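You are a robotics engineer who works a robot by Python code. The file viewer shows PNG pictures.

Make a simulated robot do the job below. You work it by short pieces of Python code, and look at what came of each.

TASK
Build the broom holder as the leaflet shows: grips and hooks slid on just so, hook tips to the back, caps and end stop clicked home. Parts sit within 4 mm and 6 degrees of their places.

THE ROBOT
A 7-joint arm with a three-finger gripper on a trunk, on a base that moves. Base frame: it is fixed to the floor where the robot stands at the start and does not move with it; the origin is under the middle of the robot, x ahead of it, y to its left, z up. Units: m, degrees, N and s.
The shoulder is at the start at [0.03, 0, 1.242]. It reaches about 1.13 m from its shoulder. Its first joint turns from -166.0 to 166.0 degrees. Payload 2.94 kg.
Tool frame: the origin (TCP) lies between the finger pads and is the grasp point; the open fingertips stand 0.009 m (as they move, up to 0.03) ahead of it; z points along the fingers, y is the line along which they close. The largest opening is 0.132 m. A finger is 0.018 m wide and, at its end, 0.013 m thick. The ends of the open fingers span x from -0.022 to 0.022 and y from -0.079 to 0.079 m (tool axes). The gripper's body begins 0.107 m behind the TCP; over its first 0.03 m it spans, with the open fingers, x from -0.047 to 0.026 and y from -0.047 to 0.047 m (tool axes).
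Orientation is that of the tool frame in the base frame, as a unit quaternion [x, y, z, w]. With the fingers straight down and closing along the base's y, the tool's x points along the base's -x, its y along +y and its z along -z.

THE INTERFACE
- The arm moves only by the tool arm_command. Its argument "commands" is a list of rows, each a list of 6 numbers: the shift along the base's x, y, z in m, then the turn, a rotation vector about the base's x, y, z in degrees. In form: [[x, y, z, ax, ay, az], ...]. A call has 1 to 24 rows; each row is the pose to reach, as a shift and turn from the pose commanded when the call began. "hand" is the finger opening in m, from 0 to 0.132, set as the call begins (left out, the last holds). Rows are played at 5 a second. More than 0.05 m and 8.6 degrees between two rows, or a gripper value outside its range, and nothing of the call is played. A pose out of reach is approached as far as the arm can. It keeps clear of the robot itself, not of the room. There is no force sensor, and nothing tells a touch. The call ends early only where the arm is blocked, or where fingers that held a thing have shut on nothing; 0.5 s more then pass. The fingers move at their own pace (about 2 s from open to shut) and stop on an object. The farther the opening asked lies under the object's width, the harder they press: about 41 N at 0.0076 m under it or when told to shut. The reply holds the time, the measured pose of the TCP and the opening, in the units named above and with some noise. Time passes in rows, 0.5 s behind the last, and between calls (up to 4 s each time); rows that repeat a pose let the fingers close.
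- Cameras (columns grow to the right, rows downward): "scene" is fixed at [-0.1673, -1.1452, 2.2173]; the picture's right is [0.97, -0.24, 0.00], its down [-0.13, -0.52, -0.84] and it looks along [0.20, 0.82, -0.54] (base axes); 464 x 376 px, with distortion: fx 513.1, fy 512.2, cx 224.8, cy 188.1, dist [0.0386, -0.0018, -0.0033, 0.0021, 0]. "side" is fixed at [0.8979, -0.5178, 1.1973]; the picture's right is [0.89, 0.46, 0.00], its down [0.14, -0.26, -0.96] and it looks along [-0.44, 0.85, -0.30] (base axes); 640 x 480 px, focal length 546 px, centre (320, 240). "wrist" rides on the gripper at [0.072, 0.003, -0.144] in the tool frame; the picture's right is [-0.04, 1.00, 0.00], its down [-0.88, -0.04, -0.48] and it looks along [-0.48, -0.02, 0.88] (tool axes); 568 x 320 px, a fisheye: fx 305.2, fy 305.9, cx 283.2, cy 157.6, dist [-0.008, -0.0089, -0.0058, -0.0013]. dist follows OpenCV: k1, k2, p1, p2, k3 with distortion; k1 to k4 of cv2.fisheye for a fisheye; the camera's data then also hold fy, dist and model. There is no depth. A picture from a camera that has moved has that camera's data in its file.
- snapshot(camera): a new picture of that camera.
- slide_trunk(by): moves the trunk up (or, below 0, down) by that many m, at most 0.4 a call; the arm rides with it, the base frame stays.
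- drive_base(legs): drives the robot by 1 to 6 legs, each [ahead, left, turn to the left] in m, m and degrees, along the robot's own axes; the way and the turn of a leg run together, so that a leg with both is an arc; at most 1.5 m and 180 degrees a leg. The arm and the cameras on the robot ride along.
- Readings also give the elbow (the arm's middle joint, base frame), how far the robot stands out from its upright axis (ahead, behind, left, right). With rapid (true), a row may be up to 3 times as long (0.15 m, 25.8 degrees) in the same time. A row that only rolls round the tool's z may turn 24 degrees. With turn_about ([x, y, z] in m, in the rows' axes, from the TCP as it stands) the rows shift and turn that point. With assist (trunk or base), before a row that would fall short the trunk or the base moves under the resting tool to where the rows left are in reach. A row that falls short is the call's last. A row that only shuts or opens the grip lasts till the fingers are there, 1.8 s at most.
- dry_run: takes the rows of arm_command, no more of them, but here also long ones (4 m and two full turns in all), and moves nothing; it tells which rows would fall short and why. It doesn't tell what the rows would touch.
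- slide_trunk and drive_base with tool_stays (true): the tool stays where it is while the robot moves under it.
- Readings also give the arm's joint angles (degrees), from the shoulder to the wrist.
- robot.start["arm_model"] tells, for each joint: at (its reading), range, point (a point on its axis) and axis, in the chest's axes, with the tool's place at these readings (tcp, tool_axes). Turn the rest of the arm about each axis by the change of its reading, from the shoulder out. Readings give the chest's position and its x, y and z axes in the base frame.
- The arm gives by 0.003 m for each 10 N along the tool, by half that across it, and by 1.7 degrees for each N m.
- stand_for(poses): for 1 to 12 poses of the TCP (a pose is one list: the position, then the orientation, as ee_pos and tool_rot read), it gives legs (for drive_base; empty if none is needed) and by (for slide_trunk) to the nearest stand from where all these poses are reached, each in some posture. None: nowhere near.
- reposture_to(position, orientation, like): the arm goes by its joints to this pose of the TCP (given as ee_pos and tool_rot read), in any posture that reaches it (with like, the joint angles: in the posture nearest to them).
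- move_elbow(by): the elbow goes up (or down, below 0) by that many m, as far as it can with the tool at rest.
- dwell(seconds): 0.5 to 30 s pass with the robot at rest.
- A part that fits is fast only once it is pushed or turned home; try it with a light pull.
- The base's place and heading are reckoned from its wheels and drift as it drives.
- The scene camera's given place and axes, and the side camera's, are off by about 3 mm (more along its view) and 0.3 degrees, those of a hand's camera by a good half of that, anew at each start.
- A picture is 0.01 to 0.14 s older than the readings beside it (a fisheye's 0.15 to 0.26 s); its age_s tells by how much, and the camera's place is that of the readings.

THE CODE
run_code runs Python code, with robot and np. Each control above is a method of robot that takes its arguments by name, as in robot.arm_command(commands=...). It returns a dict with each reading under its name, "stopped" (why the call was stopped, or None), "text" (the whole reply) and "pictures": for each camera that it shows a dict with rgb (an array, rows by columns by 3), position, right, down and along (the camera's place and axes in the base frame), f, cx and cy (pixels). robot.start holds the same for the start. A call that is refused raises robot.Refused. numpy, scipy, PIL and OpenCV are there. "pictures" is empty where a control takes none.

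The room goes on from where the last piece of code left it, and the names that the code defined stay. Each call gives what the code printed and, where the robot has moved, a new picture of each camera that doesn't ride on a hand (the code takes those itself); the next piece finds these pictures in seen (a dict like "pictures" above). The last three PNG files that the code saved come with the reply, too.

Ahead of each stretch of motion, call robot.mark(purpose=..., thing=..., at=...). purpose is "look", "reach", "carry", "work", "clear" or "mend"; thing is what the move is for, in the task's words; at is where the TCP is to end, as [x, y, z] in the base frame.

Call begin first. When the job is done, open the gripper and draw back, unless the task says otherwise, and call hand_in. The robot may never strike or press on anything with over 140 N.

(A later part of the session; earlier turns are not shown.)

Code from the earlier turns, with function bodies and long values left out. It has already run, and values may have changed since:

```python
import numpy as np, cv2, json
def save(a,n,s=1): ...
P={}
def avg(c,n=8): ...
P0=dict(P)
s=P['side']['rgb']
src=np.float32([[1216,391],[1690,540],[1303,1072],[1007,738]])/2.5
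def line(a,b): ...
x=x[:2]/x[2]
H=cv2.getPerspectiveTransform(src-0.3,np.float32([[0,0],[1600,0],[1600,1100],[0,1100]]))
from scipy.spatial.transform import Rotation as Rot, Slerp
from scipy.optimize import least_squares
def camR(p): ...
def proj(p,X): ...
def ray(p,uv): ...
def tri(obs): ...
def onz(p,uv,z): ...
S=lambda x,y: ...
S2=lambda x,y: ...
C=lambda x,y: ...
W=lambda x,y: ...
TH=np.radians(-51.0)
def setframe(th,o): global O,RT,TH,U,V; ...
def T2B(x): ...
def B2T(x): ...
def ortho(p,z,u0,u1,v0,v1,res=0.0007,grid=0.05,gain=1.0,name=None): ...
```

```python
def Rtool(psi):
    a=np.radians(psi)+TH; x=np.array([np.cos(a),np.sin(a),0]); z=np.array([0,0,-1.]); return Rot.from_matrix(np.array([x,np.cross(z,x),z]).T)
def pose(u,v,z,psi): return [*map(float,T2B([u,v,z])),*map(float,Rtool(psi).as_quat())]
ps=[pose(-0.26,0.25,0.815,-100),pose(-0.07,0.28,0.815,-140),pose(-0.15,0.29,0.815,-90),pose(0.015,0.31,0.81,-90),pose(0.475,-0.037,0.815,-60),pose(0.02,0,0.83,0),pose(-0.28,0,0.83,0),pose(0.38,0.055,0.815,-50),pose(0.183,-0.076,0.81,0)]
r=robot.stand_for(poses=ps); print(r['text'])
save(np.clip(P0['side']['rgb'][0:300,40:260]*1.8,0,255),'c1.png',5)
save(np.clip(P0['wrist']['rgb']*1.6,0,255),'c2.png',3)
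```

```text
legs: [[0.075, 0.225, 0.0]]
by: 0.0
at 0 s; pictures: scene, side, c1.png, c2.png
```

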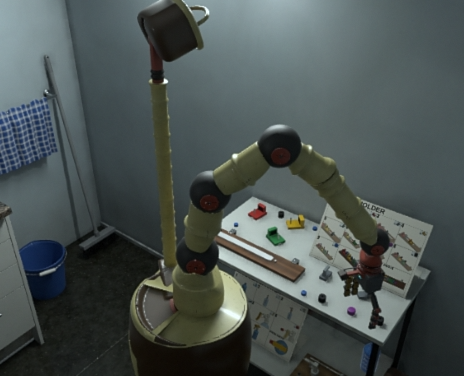

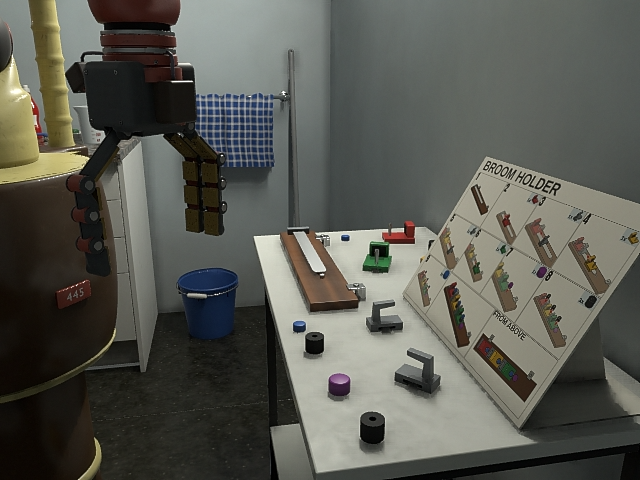

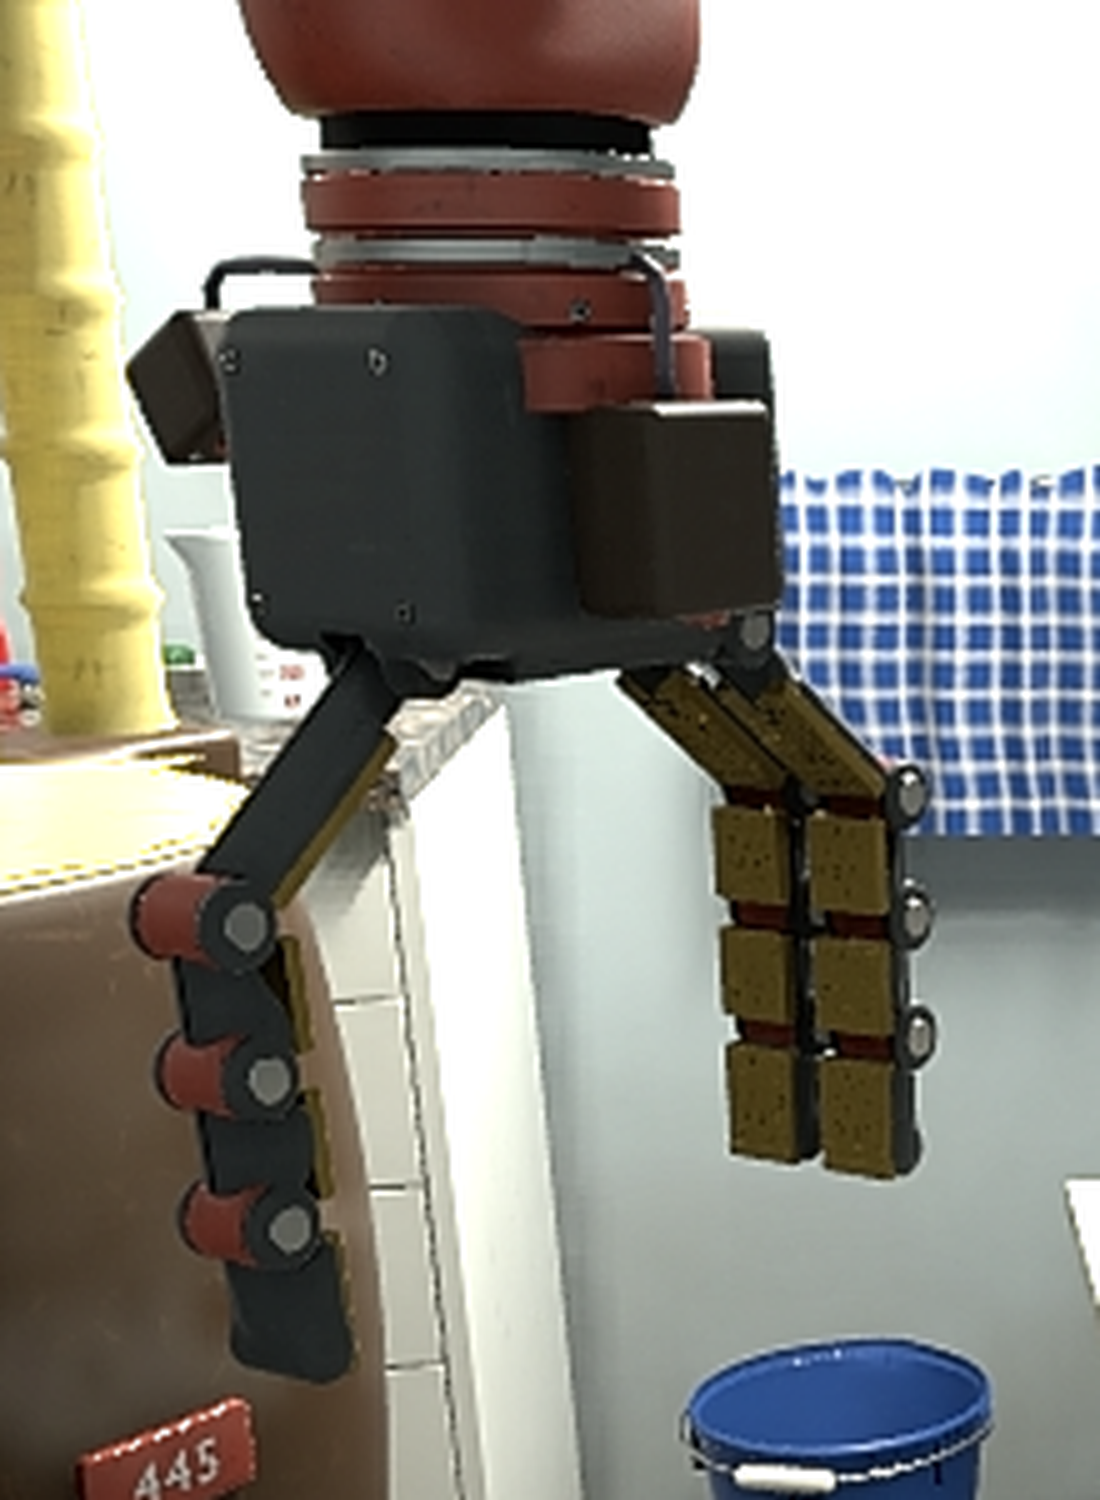

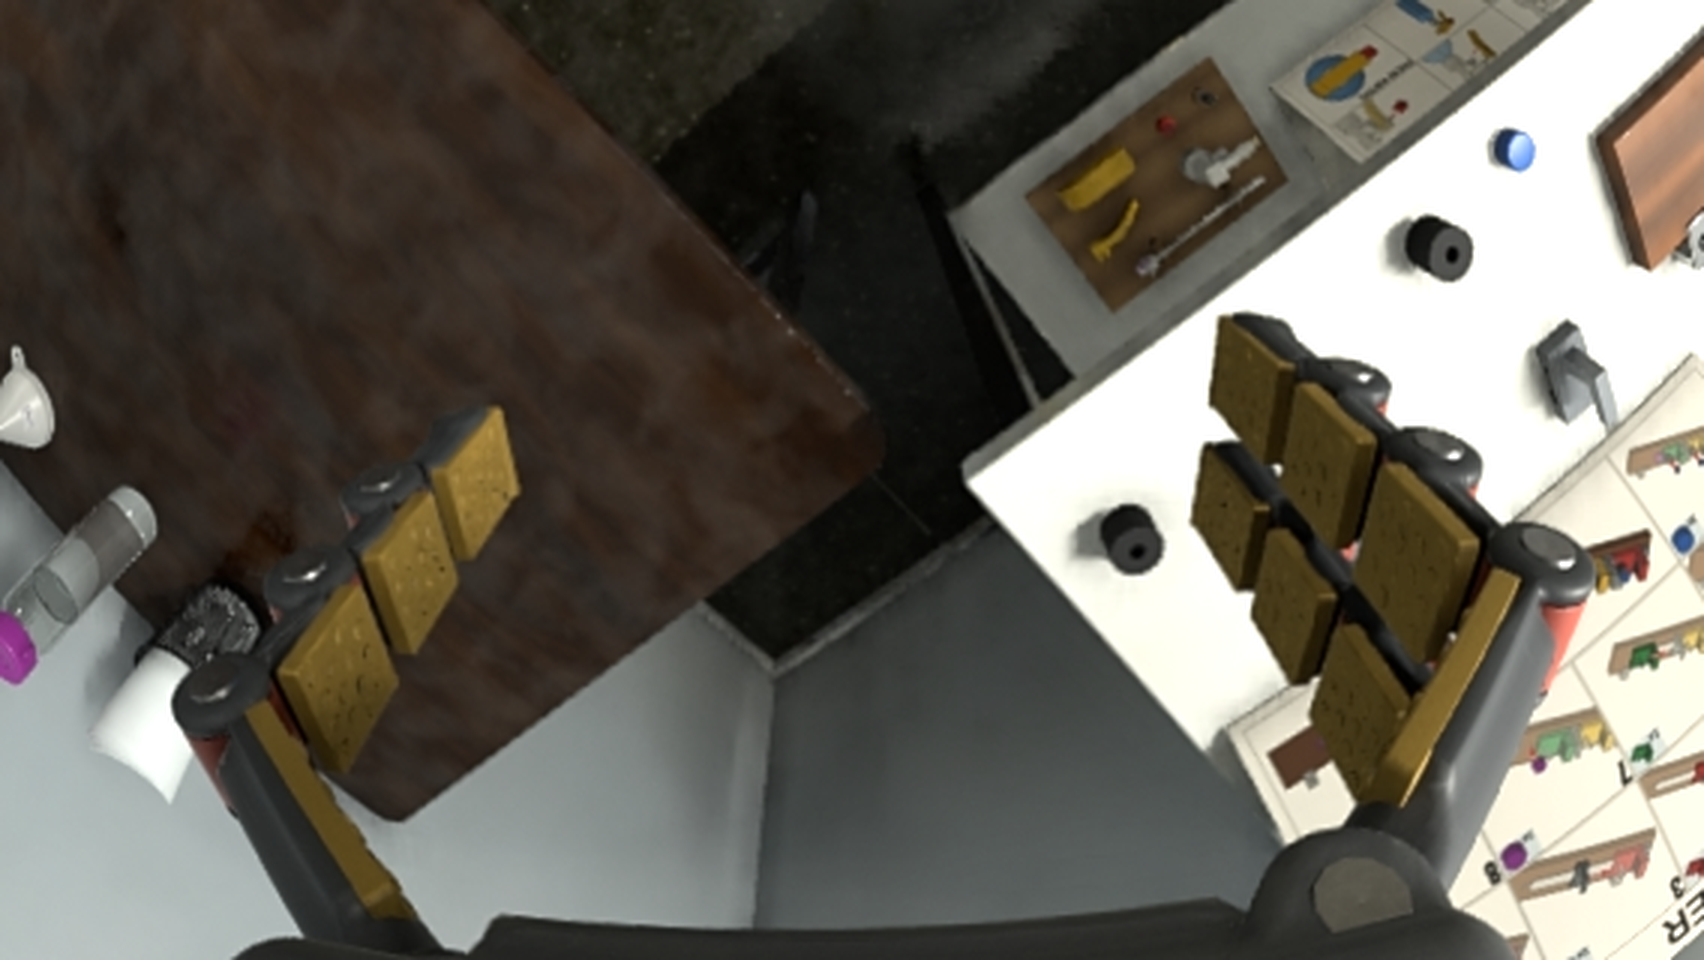

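```python
AM=robot.start['arm_model']
def fk(q):
    R=np.eye(3);t=np.zeros(3)
    for i in range(7):
        Ri=Rot.from_rotvec(np.array(AM['axis'][i])*np.radians(q[i]-AM['at'][i])).as_matrix();p=np.array(AM['point'][i])
        t=R@(p-Ri@p)+t;R=R@Ri
    return R@np.array(AM['tcp'])+t,R@np.array(AM['tool_axes']).T
rg=np.array(AM['range'])
for dz in(0,-0.1,-0.15,-0.2):
  for z in (0.81,0.92):
    out=[]
    for rr in (0.4,0.45,0.7,0.75,0.8,0.85):
        def f(x):
            q=[0,x[0],x[1],x[2],0,x[3],0];t,R=fk(q);return [t[0]-0.025-rr,t[2]+1.2405+dz-z,R[0,2]*0.3,1e-6*(x[1]-x[2]*0.3)]
        s=least_squares(f,[30,20,60,60],bounds=(rg[[1,2,3,5],0],rg[[1,2,3,5],1]))
        out.append((rr,np.round(s.x).tolist() if s.cost<1e-7 else None))
    print(dz,z,out)
st=robot.start; Rs=Rot.from_quat(st['tool_rot']); ts=np.array(st['ee_pos'])
def toolplane(p,uv,ax,val,R,t):
    o,d=ray(p,uv);o=R.inv().apply(o-t);d=R.inv().apply(d);return o+d*(val-o[ax])/d[ax]
G=lambda x,y:np.array([40+x/5-.5,y/5-.5])
for n,uv,x in [('piv',(757,628),-0.024),('k1',(910,793),-0.024),('k2',(916,915),-0.024),('k3',(920,1033),-0.024),('tip',(890,1178),-0.022),('tk1',(245,925),-0.011),('tk3',(290,1227),-0.011),('ttip',(350,1375),-0.009)]:
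    print(n,toolplane(P0['side'],G(*uv),0,x,Rs,ts))
for n,uv,x in [('piv',(1362,895),0.024),('k1',(1548,548),0.024),('k3',(1358,378),0.024),('tip',(1219,316),0.022),('tip',(1210,399),0.004),('tip',(1204,445),-0.004),('tip',(1192,518),-0.022),('tk1',(212,690),0.011),('ttip',(501,408),0.009),('ttip',(521,490),-0.009)]:
    print(n,toolplane(P0['wrist'],np.array(uv)/3-.5,0,x,Rs,ts))
print(Rs.inv().apply(P0['wrist']['position']-ts),Rs.inv().apply(camR(P0['wrist'])))
print(robot.snapshot(camera='wrist').keys())
```

```text
0 0.81 [(0.4, [27.0, 42.0, 107.0, 5.0]), (0.45, [29.0, 40.0, 100.0, 11.0]), (0.7, [53.0, 29.0, 59.0, 40.0]), (0.75, [63.0, 18.0, 53.0, 46.0]), (0.8, [74.0, 9.0, 42.0, 54.0]), (0.85, [101.0, -9.0, 16.0, 73.0])]
0 0.92 [(0.4, [6.0, 48.0, 108.0, 19.0]), (0.45, [12.0, 43.0, 102.0, 22.0]), (0.7, [42.0, 29.0, 63.0, 46.0]), (0.75, [52.0, 20.0, 57.0, 52.0]), (0.8, [63.0, 12.0, 46.0, 59.0]), (0.85, [79.0, -0.0, 30.0, 71.0])]
-0.1 0.81 [(0.4, [12.0, 41.0, 112.0, 16.0]), (0.45, [17.0, 38.0, 105.0, 20.0]), (0.7, [43.0, 29.0, 63.0, 46.0]), (0.75, [53.0, 20.0, 56.0, 51.0]), (0.8, [64.0, 12.0, 46.0, 58.0]), (0.85, [80.0, -0.0, 30.0, 70.0])]
-0.1 0.92 [(0.4, [-4.0, 40.0, 112.0, 31.0]), (0.45, [-2.0, 45.0, 101.0, 36.0]), (0.7, [36.0, 23.0, 67.0, 53.0]), (0.75, [44.0, 19.0, 57.0, 59.0]), (0.8, [55.0, 12.0, 47.0, 66.0]), (0.85, [72.0, 1.0, 30.0, 77.0])]
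-0.15 0.81 [(0.4, [-1.0, 50.0, 107.0, 25.0]), (0.45, [6.0, 45.0, 101.0, 28.0]), (0.7, [39.0, 28.0, 64.0, 49.0]), (0.75, [49.0, 20.0, 57.0, 54.0]), (0.8, [59.0, 12.0, 47.0, 62.0]), (0.85, [76.0, 1.0, 31.0, 73.0])]
-0.15 0.92 [(0.4, [-14.0, 46.0, 107.0, 40.0]), (0.45, [-7.0, 45.0, 100.0, 42.0]), (0.7, [33.0, 23.0, 66.0, 58.0]), (0.75, [42.0, 19.0, 56.0, 63.0]), (0.8, [53.0, 12.0, 45.0, 71.0]), (0.85, [71.0, 0.0, 27.0, 82.0])]
-0.2 0.81 [(0.4, [-7.0, 47.0, 109.0, 31.0]), (0.45, [-0.0, 45.0, 102.0, 34.0]), (0.7, [36.0, 25.0, 66.0, 53.0]), (0.75, [45.0, 20.0, 57.0, 58.0]), (0.8, [56.0, 12.0, 47.0, 65.0]), (0.85, [72.0, 1.0, 30.0, 77.0])]
-0.2 0.92 [(0.4, [-17.0, 44.0, 106.0, 47.0]), (0.45, [-9.0, 41.0, 100.0, 48.0]), (0.7, [31.0, 22.0, 65.0, 63.0]), (0.75, [39.0, 19.0, 54.0, 69.0]), (0.8, [51.0, 11.0, 42.0, 75.0]), (0.85, [73.0, -2.0, 20.0, 90.0])]
piv [-0.024   0.0296 -0.1138]
k1 [-0.024   0.0737 -0.0766]
k2 [-0.024   0.0736 -0.051 ]
k3 [-0.024   0.0729 -0.0257]
tip [-0.022   0.0627  0.0041]
tk1 [-0.011  -0.0831 -0.0754]
tk3 [-0.011  -0.0816 -0.024 ]
ttip [-0.009  -0.0714  0.0061]
piv [ 0.024   0.0351 -0.1138]
k1 [ 0.024   0.0802 -0.0765]
k3 [ 0.024   0.0788 -0.0281]
tip [0.022  0.0683 0.0058]
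tip [0.004  0.0699 0.0091]
tip [-0.004   0.0684  0.0055]
tip [-0.022   0.0694  0.0081]
tk1 [ 0.011  -0.0771 -0.0771]
ttip [ 0.009  -0.0653  0.007 ]
ttip [-0.009  -0.0651  0.0074]
[ 0.0733  0.0031 -0.1437] [[-0.0422  0.9991 -0.0043]
 [-0.8786 -0.0391 -0.4759]
 [-0.4756 -0.0163  0.8795]]
dict_keys(['stopped', 'text', 'taken', 'pictures'])
at 0 s; pictures: none, as the robot has not moved
```

```python
def tipext(g): return 0.009-0.0373+np.sqrt(0.058**2-(g/2-0.0213)**2)
robot.mark(purpose='reach',thing='red grip',at=[0.549,-0.013,1.034])
r=robot.drive_base(legs=[[0.027,0.125,0]])
print(r['text'])
ws=[robot.snapshot(camera='wrist')['pictures']['wrist'] for _ in range(4)]
for w in ws: print(w['position'],w['along'])
```

```text
time_s: 1.7
ee_pos: [0.5487, -0.0086, 1.0327]
tool_rot: [0.0, 1.0, -0.002, -0.001]
finger_gap: 0.132
joint angles: [15.6, 10.5, 30.1, 101.4, 0.0, 37.9, -15.6]
elbow: [0.2666, 0.0656, 1.606]
trunk travel left (down, up): [-0.306, 0.234]
robot x, y, heading: [0.0294, 0.1284, -0.1]
stands out: [0.583, 0.287, 0.287, 0.27]
chest position: [0.0329, 0.1271, 1.2414]
chest axes: [[1.0, 0.0004, -0.0043], [-0.0004, 1.0, -0.0009], [0.0043, 0.0009, 1.0]]
[ 0.477  -0.0064  1.1781] [ 0.4735 -0.0218 -0.8805]
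[ 0.477  -0.0064  1.1781] [ 0.4735 -0.0218 -0.8805]
[ 0.477  -0.0064  1.1781] [ 0.4735 -0.0218 -0.8805]
[ 0.477  -0.0064  1.1781] [ 0.4735 -0.0218 -0.8805]
at 2 s; pictures: scene, side
```

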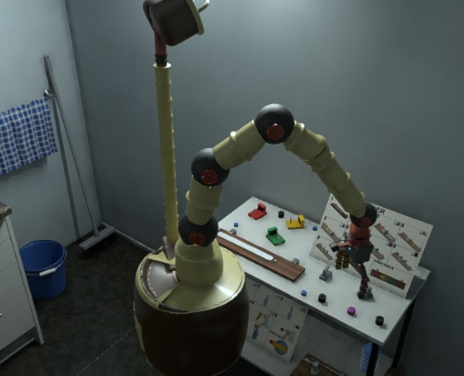

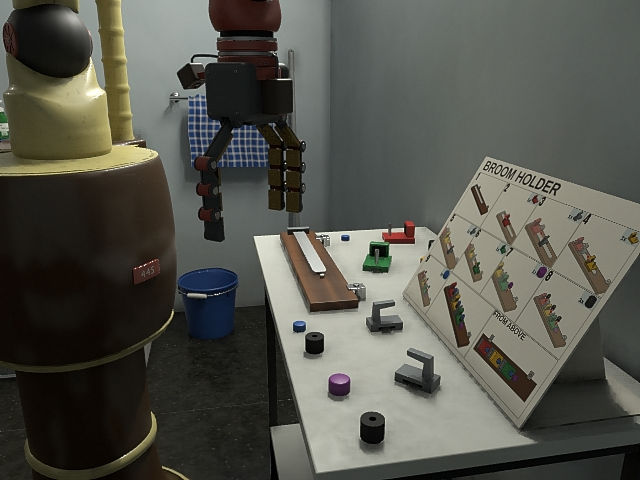

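```python
LOG=[]; WP={}
WP['w0']=P0['wrist']; WP['w1']=avg('wrist',6); SD={'s1':avg('side',4)}
LOG.append((robot.start,P0['wrist'],None)); LOG.append((r,WP['w1'],None))
def handeye():
    global Rtc,ttc
    Rl=[];tl=[]
    for rr,w,_ in LOG:
        Rt=Rot.from_quat(rr['tool_rot']); Rl.append((Rt.inv()*Rot.from_matrix(camR(w).T)).as_quat())
    Rtc=Rot.from_quat(Rl).mean()
    for rr,w,_ in LOG:
        Rt=Rot.from_matrix(camR(w).T)*Rtc.inv(); tl.append(Rt.inv().apply(w['position']-np.array(rr['ee_pos'])))
    ttc=np.clip(np.mean(tl,0),[0.0715,0.0025,-0.1445],[0.0725,0.0035,-0.1435])
handeye()
def tool_of(w):
    Rt=Rot.from_matrix(camR(w).T)*Rtc.inv(); return w['position']-Rt.apply(ttc),Rt
def psi_of(R):
    x=R.apply([1,0,0])@RT; return np.degrees(np.arctan2(x[1],x[0]))
CMDp=tool_of(WP['w1'])[0]; CMDyaw=-180.1   # base yaw of tool x, continuous
def Ryaw(y): return Rtool(y-np.degrees(TH))
def state(w):
    t,R=tool_of(w); z=R.apply([0,0,1])@RT
    return 'tcp(table mm) %s psi %.2f lean(u,v) %s | cmd %s psi %.2f'%(np.round(B2T(t)*1000,1),psi_of(R),np.round(np.degrees(z[:2]),2),np.round(B2T(CMDp)*1000,1),CMDyaw-np.degrees(TH))
def cur(): return np.array([*B2T(CMDp),CMDyaw-np.degrees(TH)])
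def plan(wps,step=0.04,astep=8.2,blend=0.03,ease=True):
    Q=np.array([cur()]+[np.array(w,float) for w in wps]); sc=np.array([1,1,1,step/astep]); Q=Q*sc
    pts=[Q[0]]
    for i in range(1,len(Q)-1):
        a,b=Q[i-1]-Q[i],Q[i+1]-Q[i]; la,lb=np.linalg.norm(a),np.linalg.norm(b)
        A=Q[i]+a/la*min(blend,la/2);B=Q[i]+b/lb*min(blend,lb/2)
        pts+=[(1-t)**2*A+2*t*(1-t)*Q[i]+t*t*B for t in np.linspace(0,1,12)]
    pts.append(Q[-1]); pts=np.array(pts); d=np.diff(pts,axis=0)
    s=np.r_[0,np.cumsum(np.maximum(np.linalg.norm(d[:,:3],axis=1),abs(d[:,3]))+1e-9)]
    n=1
    while True:
        w=np.ones(n)
        if ease and n>=3: w[0]=0.55;w[-1]=0.4
        if ease and n>=6: w[-2]=0.75
        if s[-1]/w.sum()<=step: break
        n+=1
    ss=np.cumsum(w)/w.sum()*s[-1]
    return np.array([np.interp(ss,s,pts[:,k]) for k in range(4)]).T/sc
def play(path,hand=None,name=None,n=6,quiet=False):
    global CMDp,CMDyaw,last,lastw
    path=np.array(path,float)
    k=int(np.ceil(len(path)/24))
    for ch in np.array_split(path,k):
        rows=[[*map(float,T2B(q[:3])-CMDp),0.,0.,float(q[3]+np.degrees(TH)-CMDyaw)] for q in ch]
        last=robot.arm_command(commands=rows,**({} if hand is None else dict(hand=hand)))
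        CMDp=T2B(ch[-1][:3]);CMDyaw=ch[-1][3]+np.degrees(TH)
        if last['stopped']: print('STOPPED',last['text']);break
    lastw=avg('wrist',n); lastw['gap']=last['finger_gap']; LOG.append((last,lastw,(CMDp.copy(),CMDyaw)))
    if name: WP[name]=lastw; SD[name]=avg('side',4)
    if not quiet: print('t',last['time_s'],'rows',len(path),'gap',last['finger_gap'],state(lastw))
    if last['stopped']: raise RuntimeError('stopped')
    return last
def go(wps,hand=None,name=None,**k): return play(plan(wps,**k),hand,name)
def mark(p,t,q): robot.mark(purpose=p,thing=t,at=[float(x) for x in T2B(q[:3])])
def show(p,n,s=3,g=1.25,box=None):
    a=p['rgb'] if box is None else p['rgb'][box[1]:box[3],box[0]:box[2]]
    save(np.clip(a*g,0,255),n,s)
print(state(WP['w1']))
q=[0.03,0.0,0.93,-110]
mark('reach','red grip',[-0.26,0.25,0.816])
go([q],hand=0.08,name='w2')
print(last['text'])
show(WP['w1'],'a.png');show(WP['w2'],'b.png');show(SD['w2'],'c.png',5,box=(220,80,440,340))
```

```text
tcp(table mm) [ 388.5 -158.1 1033.5] psi -129.04 lean(u,v) [ 0.13 -0.27] | cmd [ 388.5 -158.1 1033.5] psi -129.10
t 5.2 rows 12 gap 0.0799 tcp(table mm) [ 29.1  -1.  931.2] psi -110.08 lean(u,v) [ 0.32 -0.25] | cmd [ 30.  -0. 930.] psi -110.00
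time_s: 5.2
ee_pos: [0.4445, 0.3696, 0.9327]
tool_rot: [-0.165, 0.986, -0.001, -0.001]
finger_gap: 0.0799
joint angles: [-32.1, 13.1, 38.4, 105.3, -0.3, 23.1, 13.5]
elbow: [0.271, 0.2623, 1.5675]
joints allow a turn about the tool's z of: [160.0, -180.0]
trunk travel left (down, up): [-0.306, 0.234]
robot x, y, heading: [0.0293, 0.1282, -0.1]
stands out: [0.482, 0.287, 0.307, 0.27]
chest position: [0.0322, 0.1293, 1.2406]
chest axes: [[1.0, 0.0003, -0.0035], [-0.0003, 1.0, -0.0028], [0.0035, 0.0029, 1.0]]
at 5 s; pictures: scene, side, a.png, b.png, c.png
```

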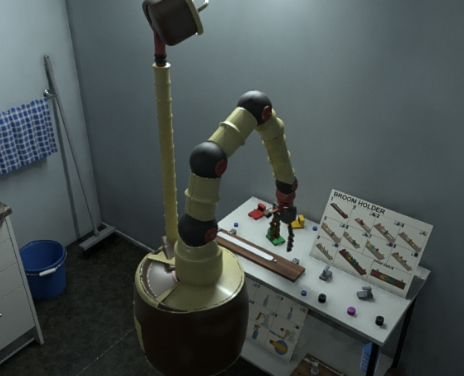

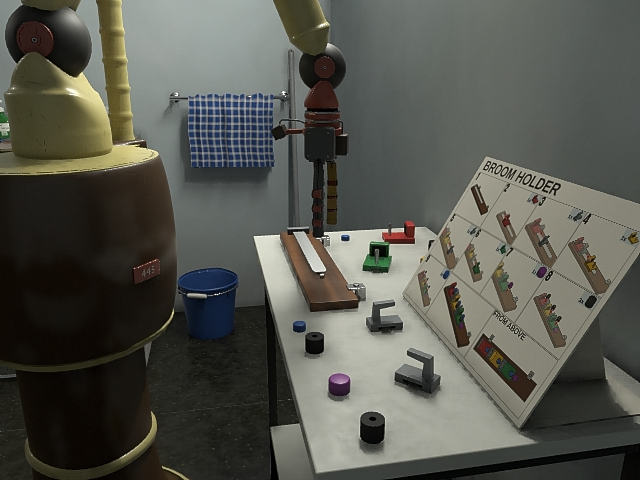

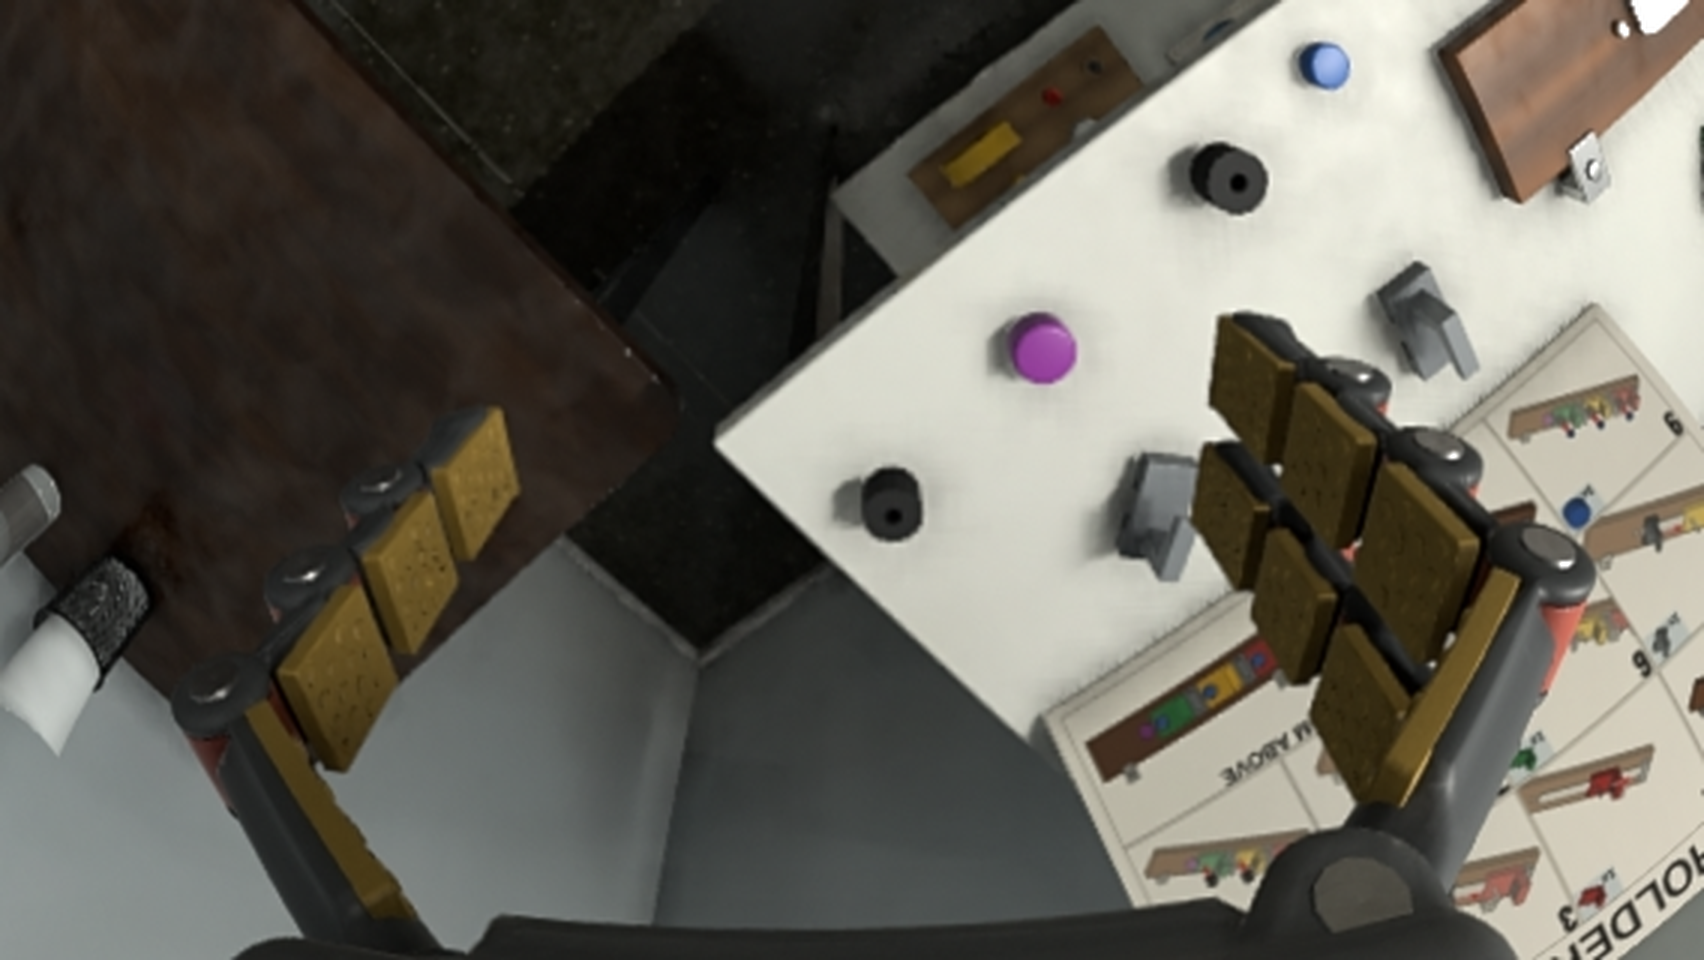

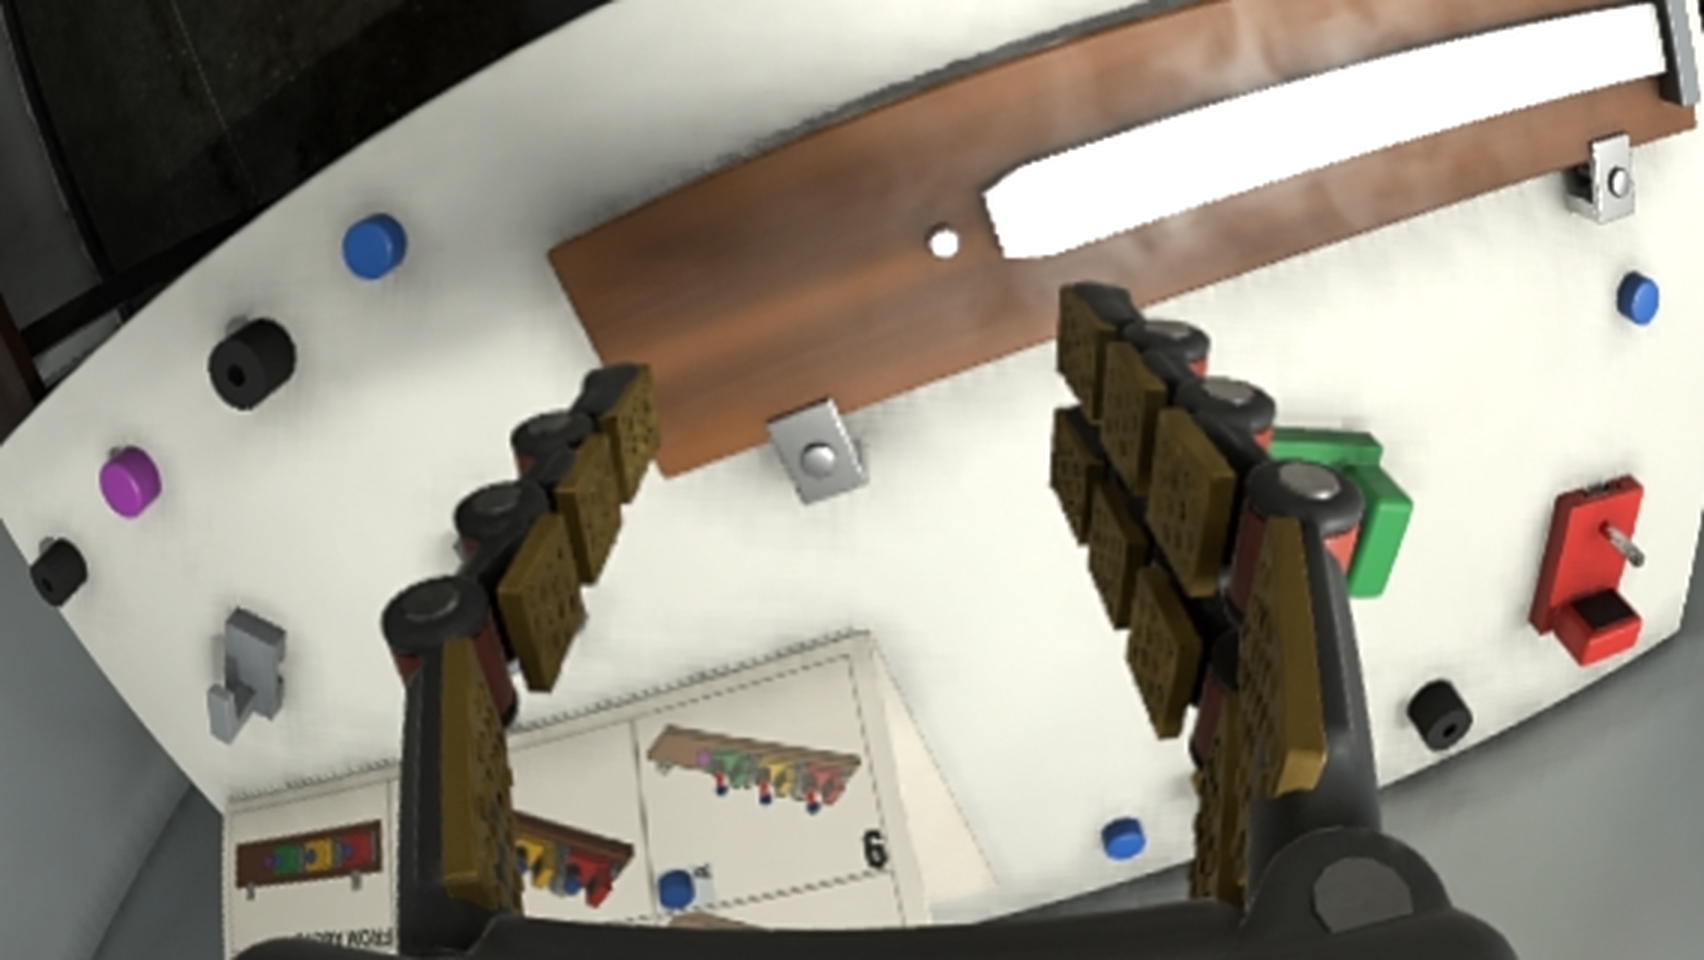

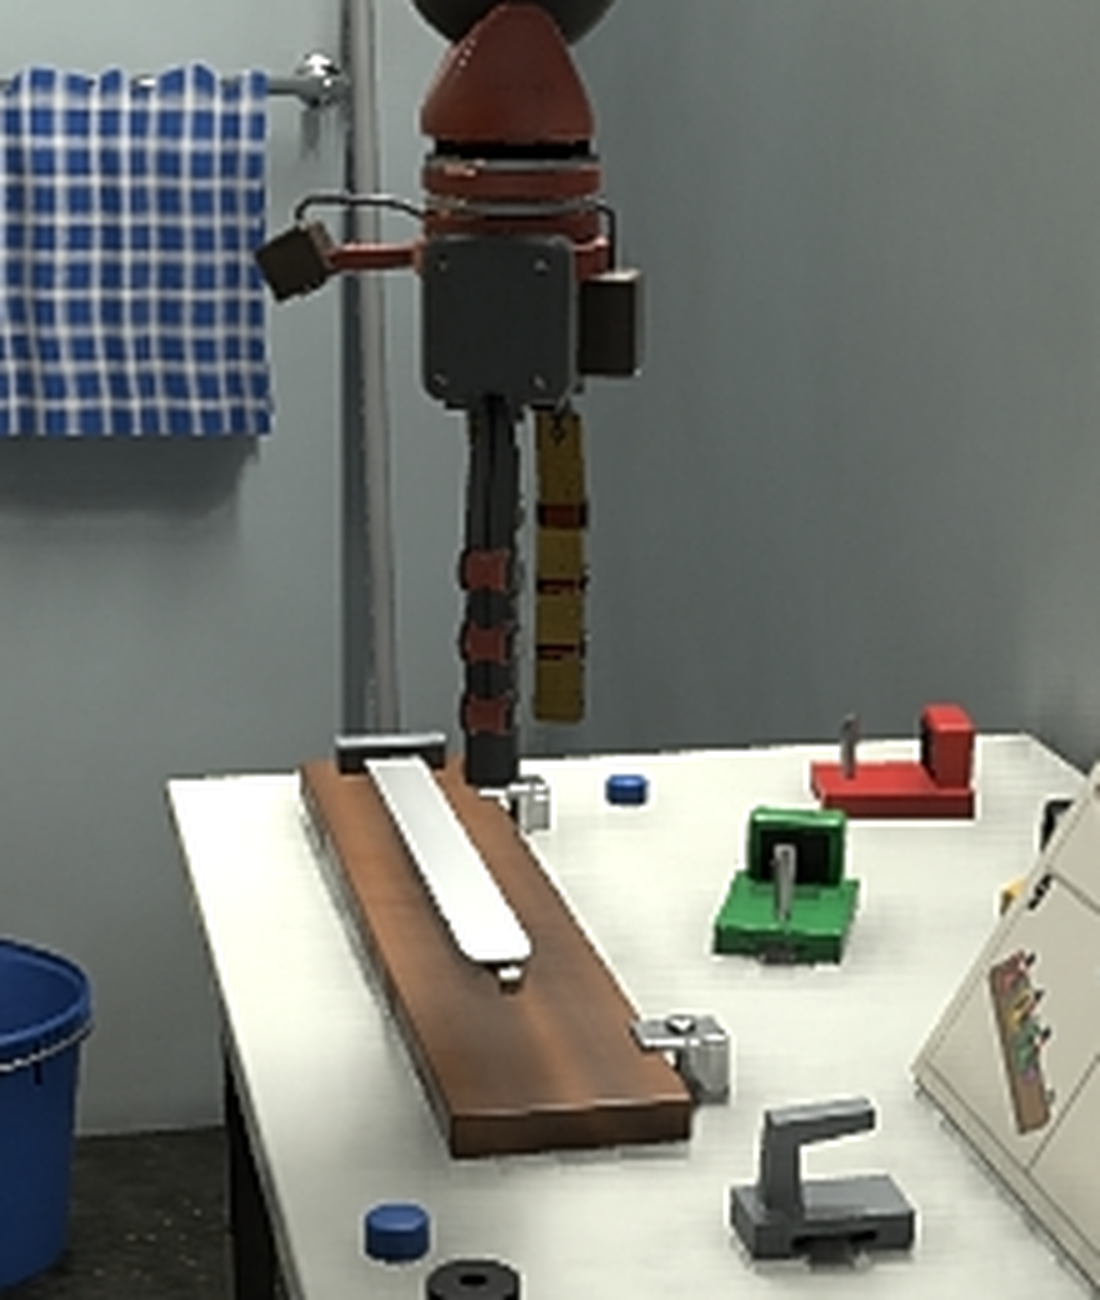

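```python
Wn=lambda n,x,y,s=3:(WP[n],np.array([x/s-.5,y/s-.5]))
def T(o): 
    X,e=tri(o); return np.round(B2T(X)*1000,1),e
def Z(o,z): return np.round(B2T(onz(*o,z))*1000,1)
print('stud',T([Wn('w2',944,242),Wn('w1',1622,28),S(410,372)]))
print('bc1',T([Wn('w2',549,254),Wn('w1',1446,48),S(353,518)]))
print('bc2',T([Wn('w2',667,478),Wn('w1',1521,202),S(592,500)]))
print('roll1',T([Wn('w2',236,374),Wn('w1',1238,183),S(373,680)]))
print('roll2',T([Wn('w2',44,580),Wn('w1',893,515),S(662,1094)]))
print('redpin',T([Wn('w2',1637,559),S(750,116)]))
print('red c1',T([Wn('w2',1571,490),S(724,196)]))
print('red c2',T([Wn('w2',1541,635),S(874,196)]))
for p in [(1571,490),(1643,483),(1541,635)]: print(Z(Wn('w2',*p),0.799))
ortho(WP['w2'],0.799,-0.36,0.15,-0.07,0.36,res=0.0004,name='o1.png')
```

```text
stud (array([  1.6,   2.7, 808.7]), [array([-0.3, -0.1]), array([ 0.5, -1.5]), array([1.9, 0.1])])
bc1 (array([118.5, -42.7, 798. ]), [array([-0.8, -1.2]), array([1.5, 0.2]), array([1.8, 1. ])])
bc2 (array([118.8,  45.6, 800.1]), [array([-0.4, -0.2]), array([ 0.1, -1.1]), array([ 1.7, -0.3])])
roll1 (array([254.7, -61.6, 807. ]), [array([-0.3,  0.3]), array([-0.8, -1.8]), array([ 2. , -0.5])])
roll2 (array([473.2, -36.3, 806.4]), [array([0.8, 0.7]), array([-1.5, -1.4]), array([ 0.8, -0.7])])
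redpin (array([-256.1,  226. ,  833.4]), [array([-0. , -0.1]), array([ 0.1, -0.1])])
red c1 (array([-240.9,  206.2,  794.5]), [array([0.3, 0.7]), array([-1. ,  0.9])])
red c2 (array([-222.5,  282. ,  799.9]), [array([-0.3, -0.6]), array([ 0.6, -0.8])])
[-236.3  200.3  799. ]
[-290.   218.9  799. ]
[-224.1  284.8  799. ]
at 5 s; pictures: o1.png
```

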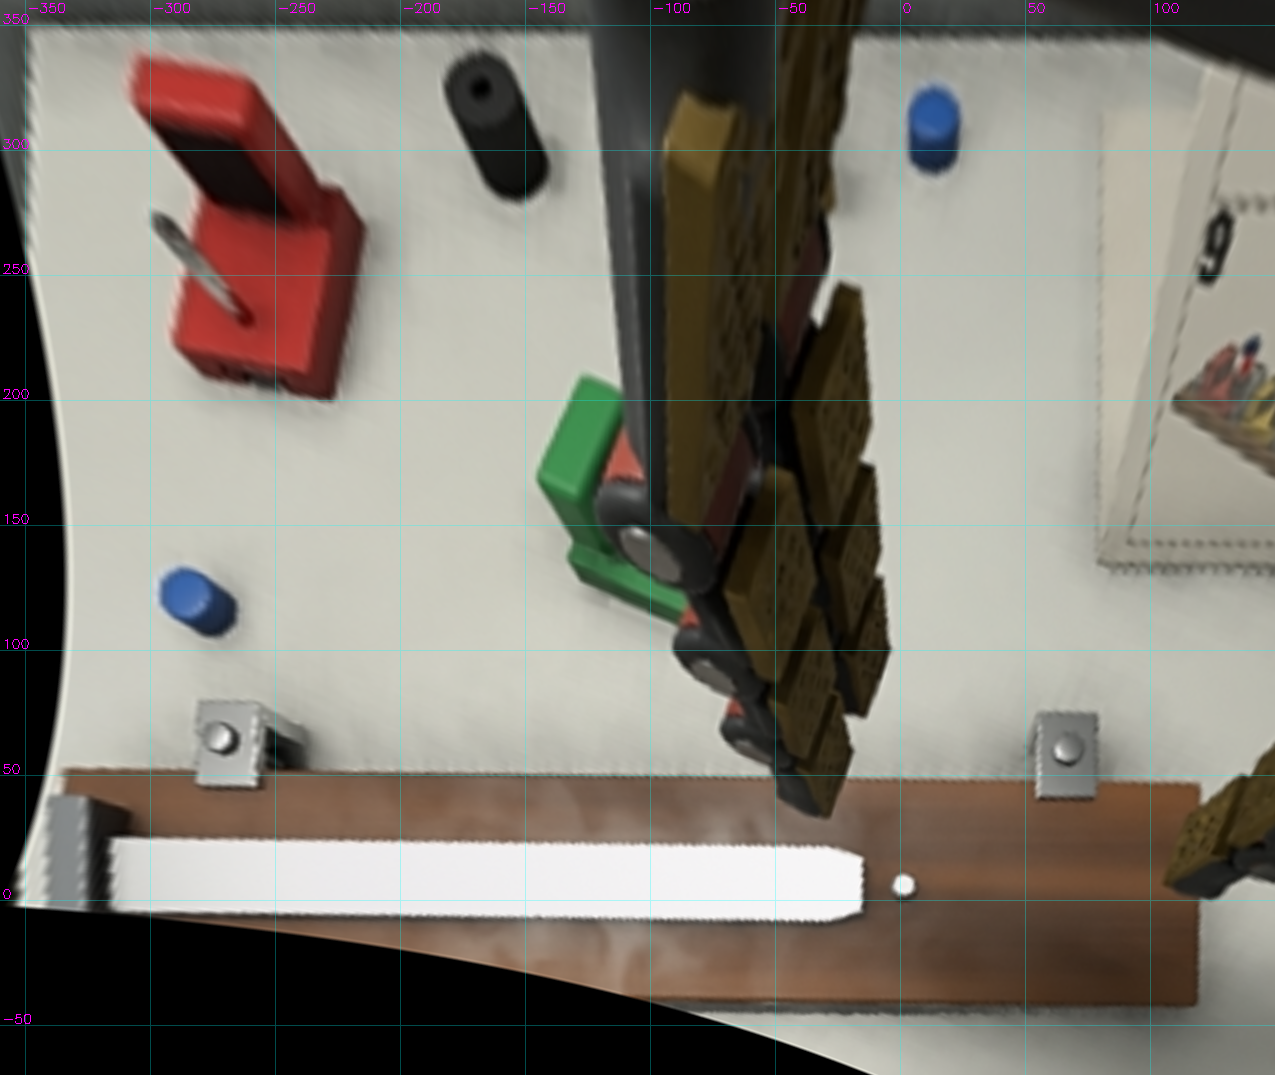

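```python
go([[-0.254,0.246,0.875,-101]],name='w3')
show(WP['w3'],'b.png');show(SD['w3'],'c.png',8,box=(340,140,460,280))
ortho(WP['w3'],0.797,-0.34,-0.17,0.17,0.34,res=0.00016,grid=0.01,name='o1.png',gain=1.2)
```

```text
t 8.0 rows 11 gap 0.0799 tcp(table mm) [-253.8  244.4  876.6] psi -100.92 lean(u,v) [ 0.53 -0.19] | cmd [-254.  246.  875.] psi -101.00
at 8 s; pictures: scene, side, b.png, c.png, o1.png
```

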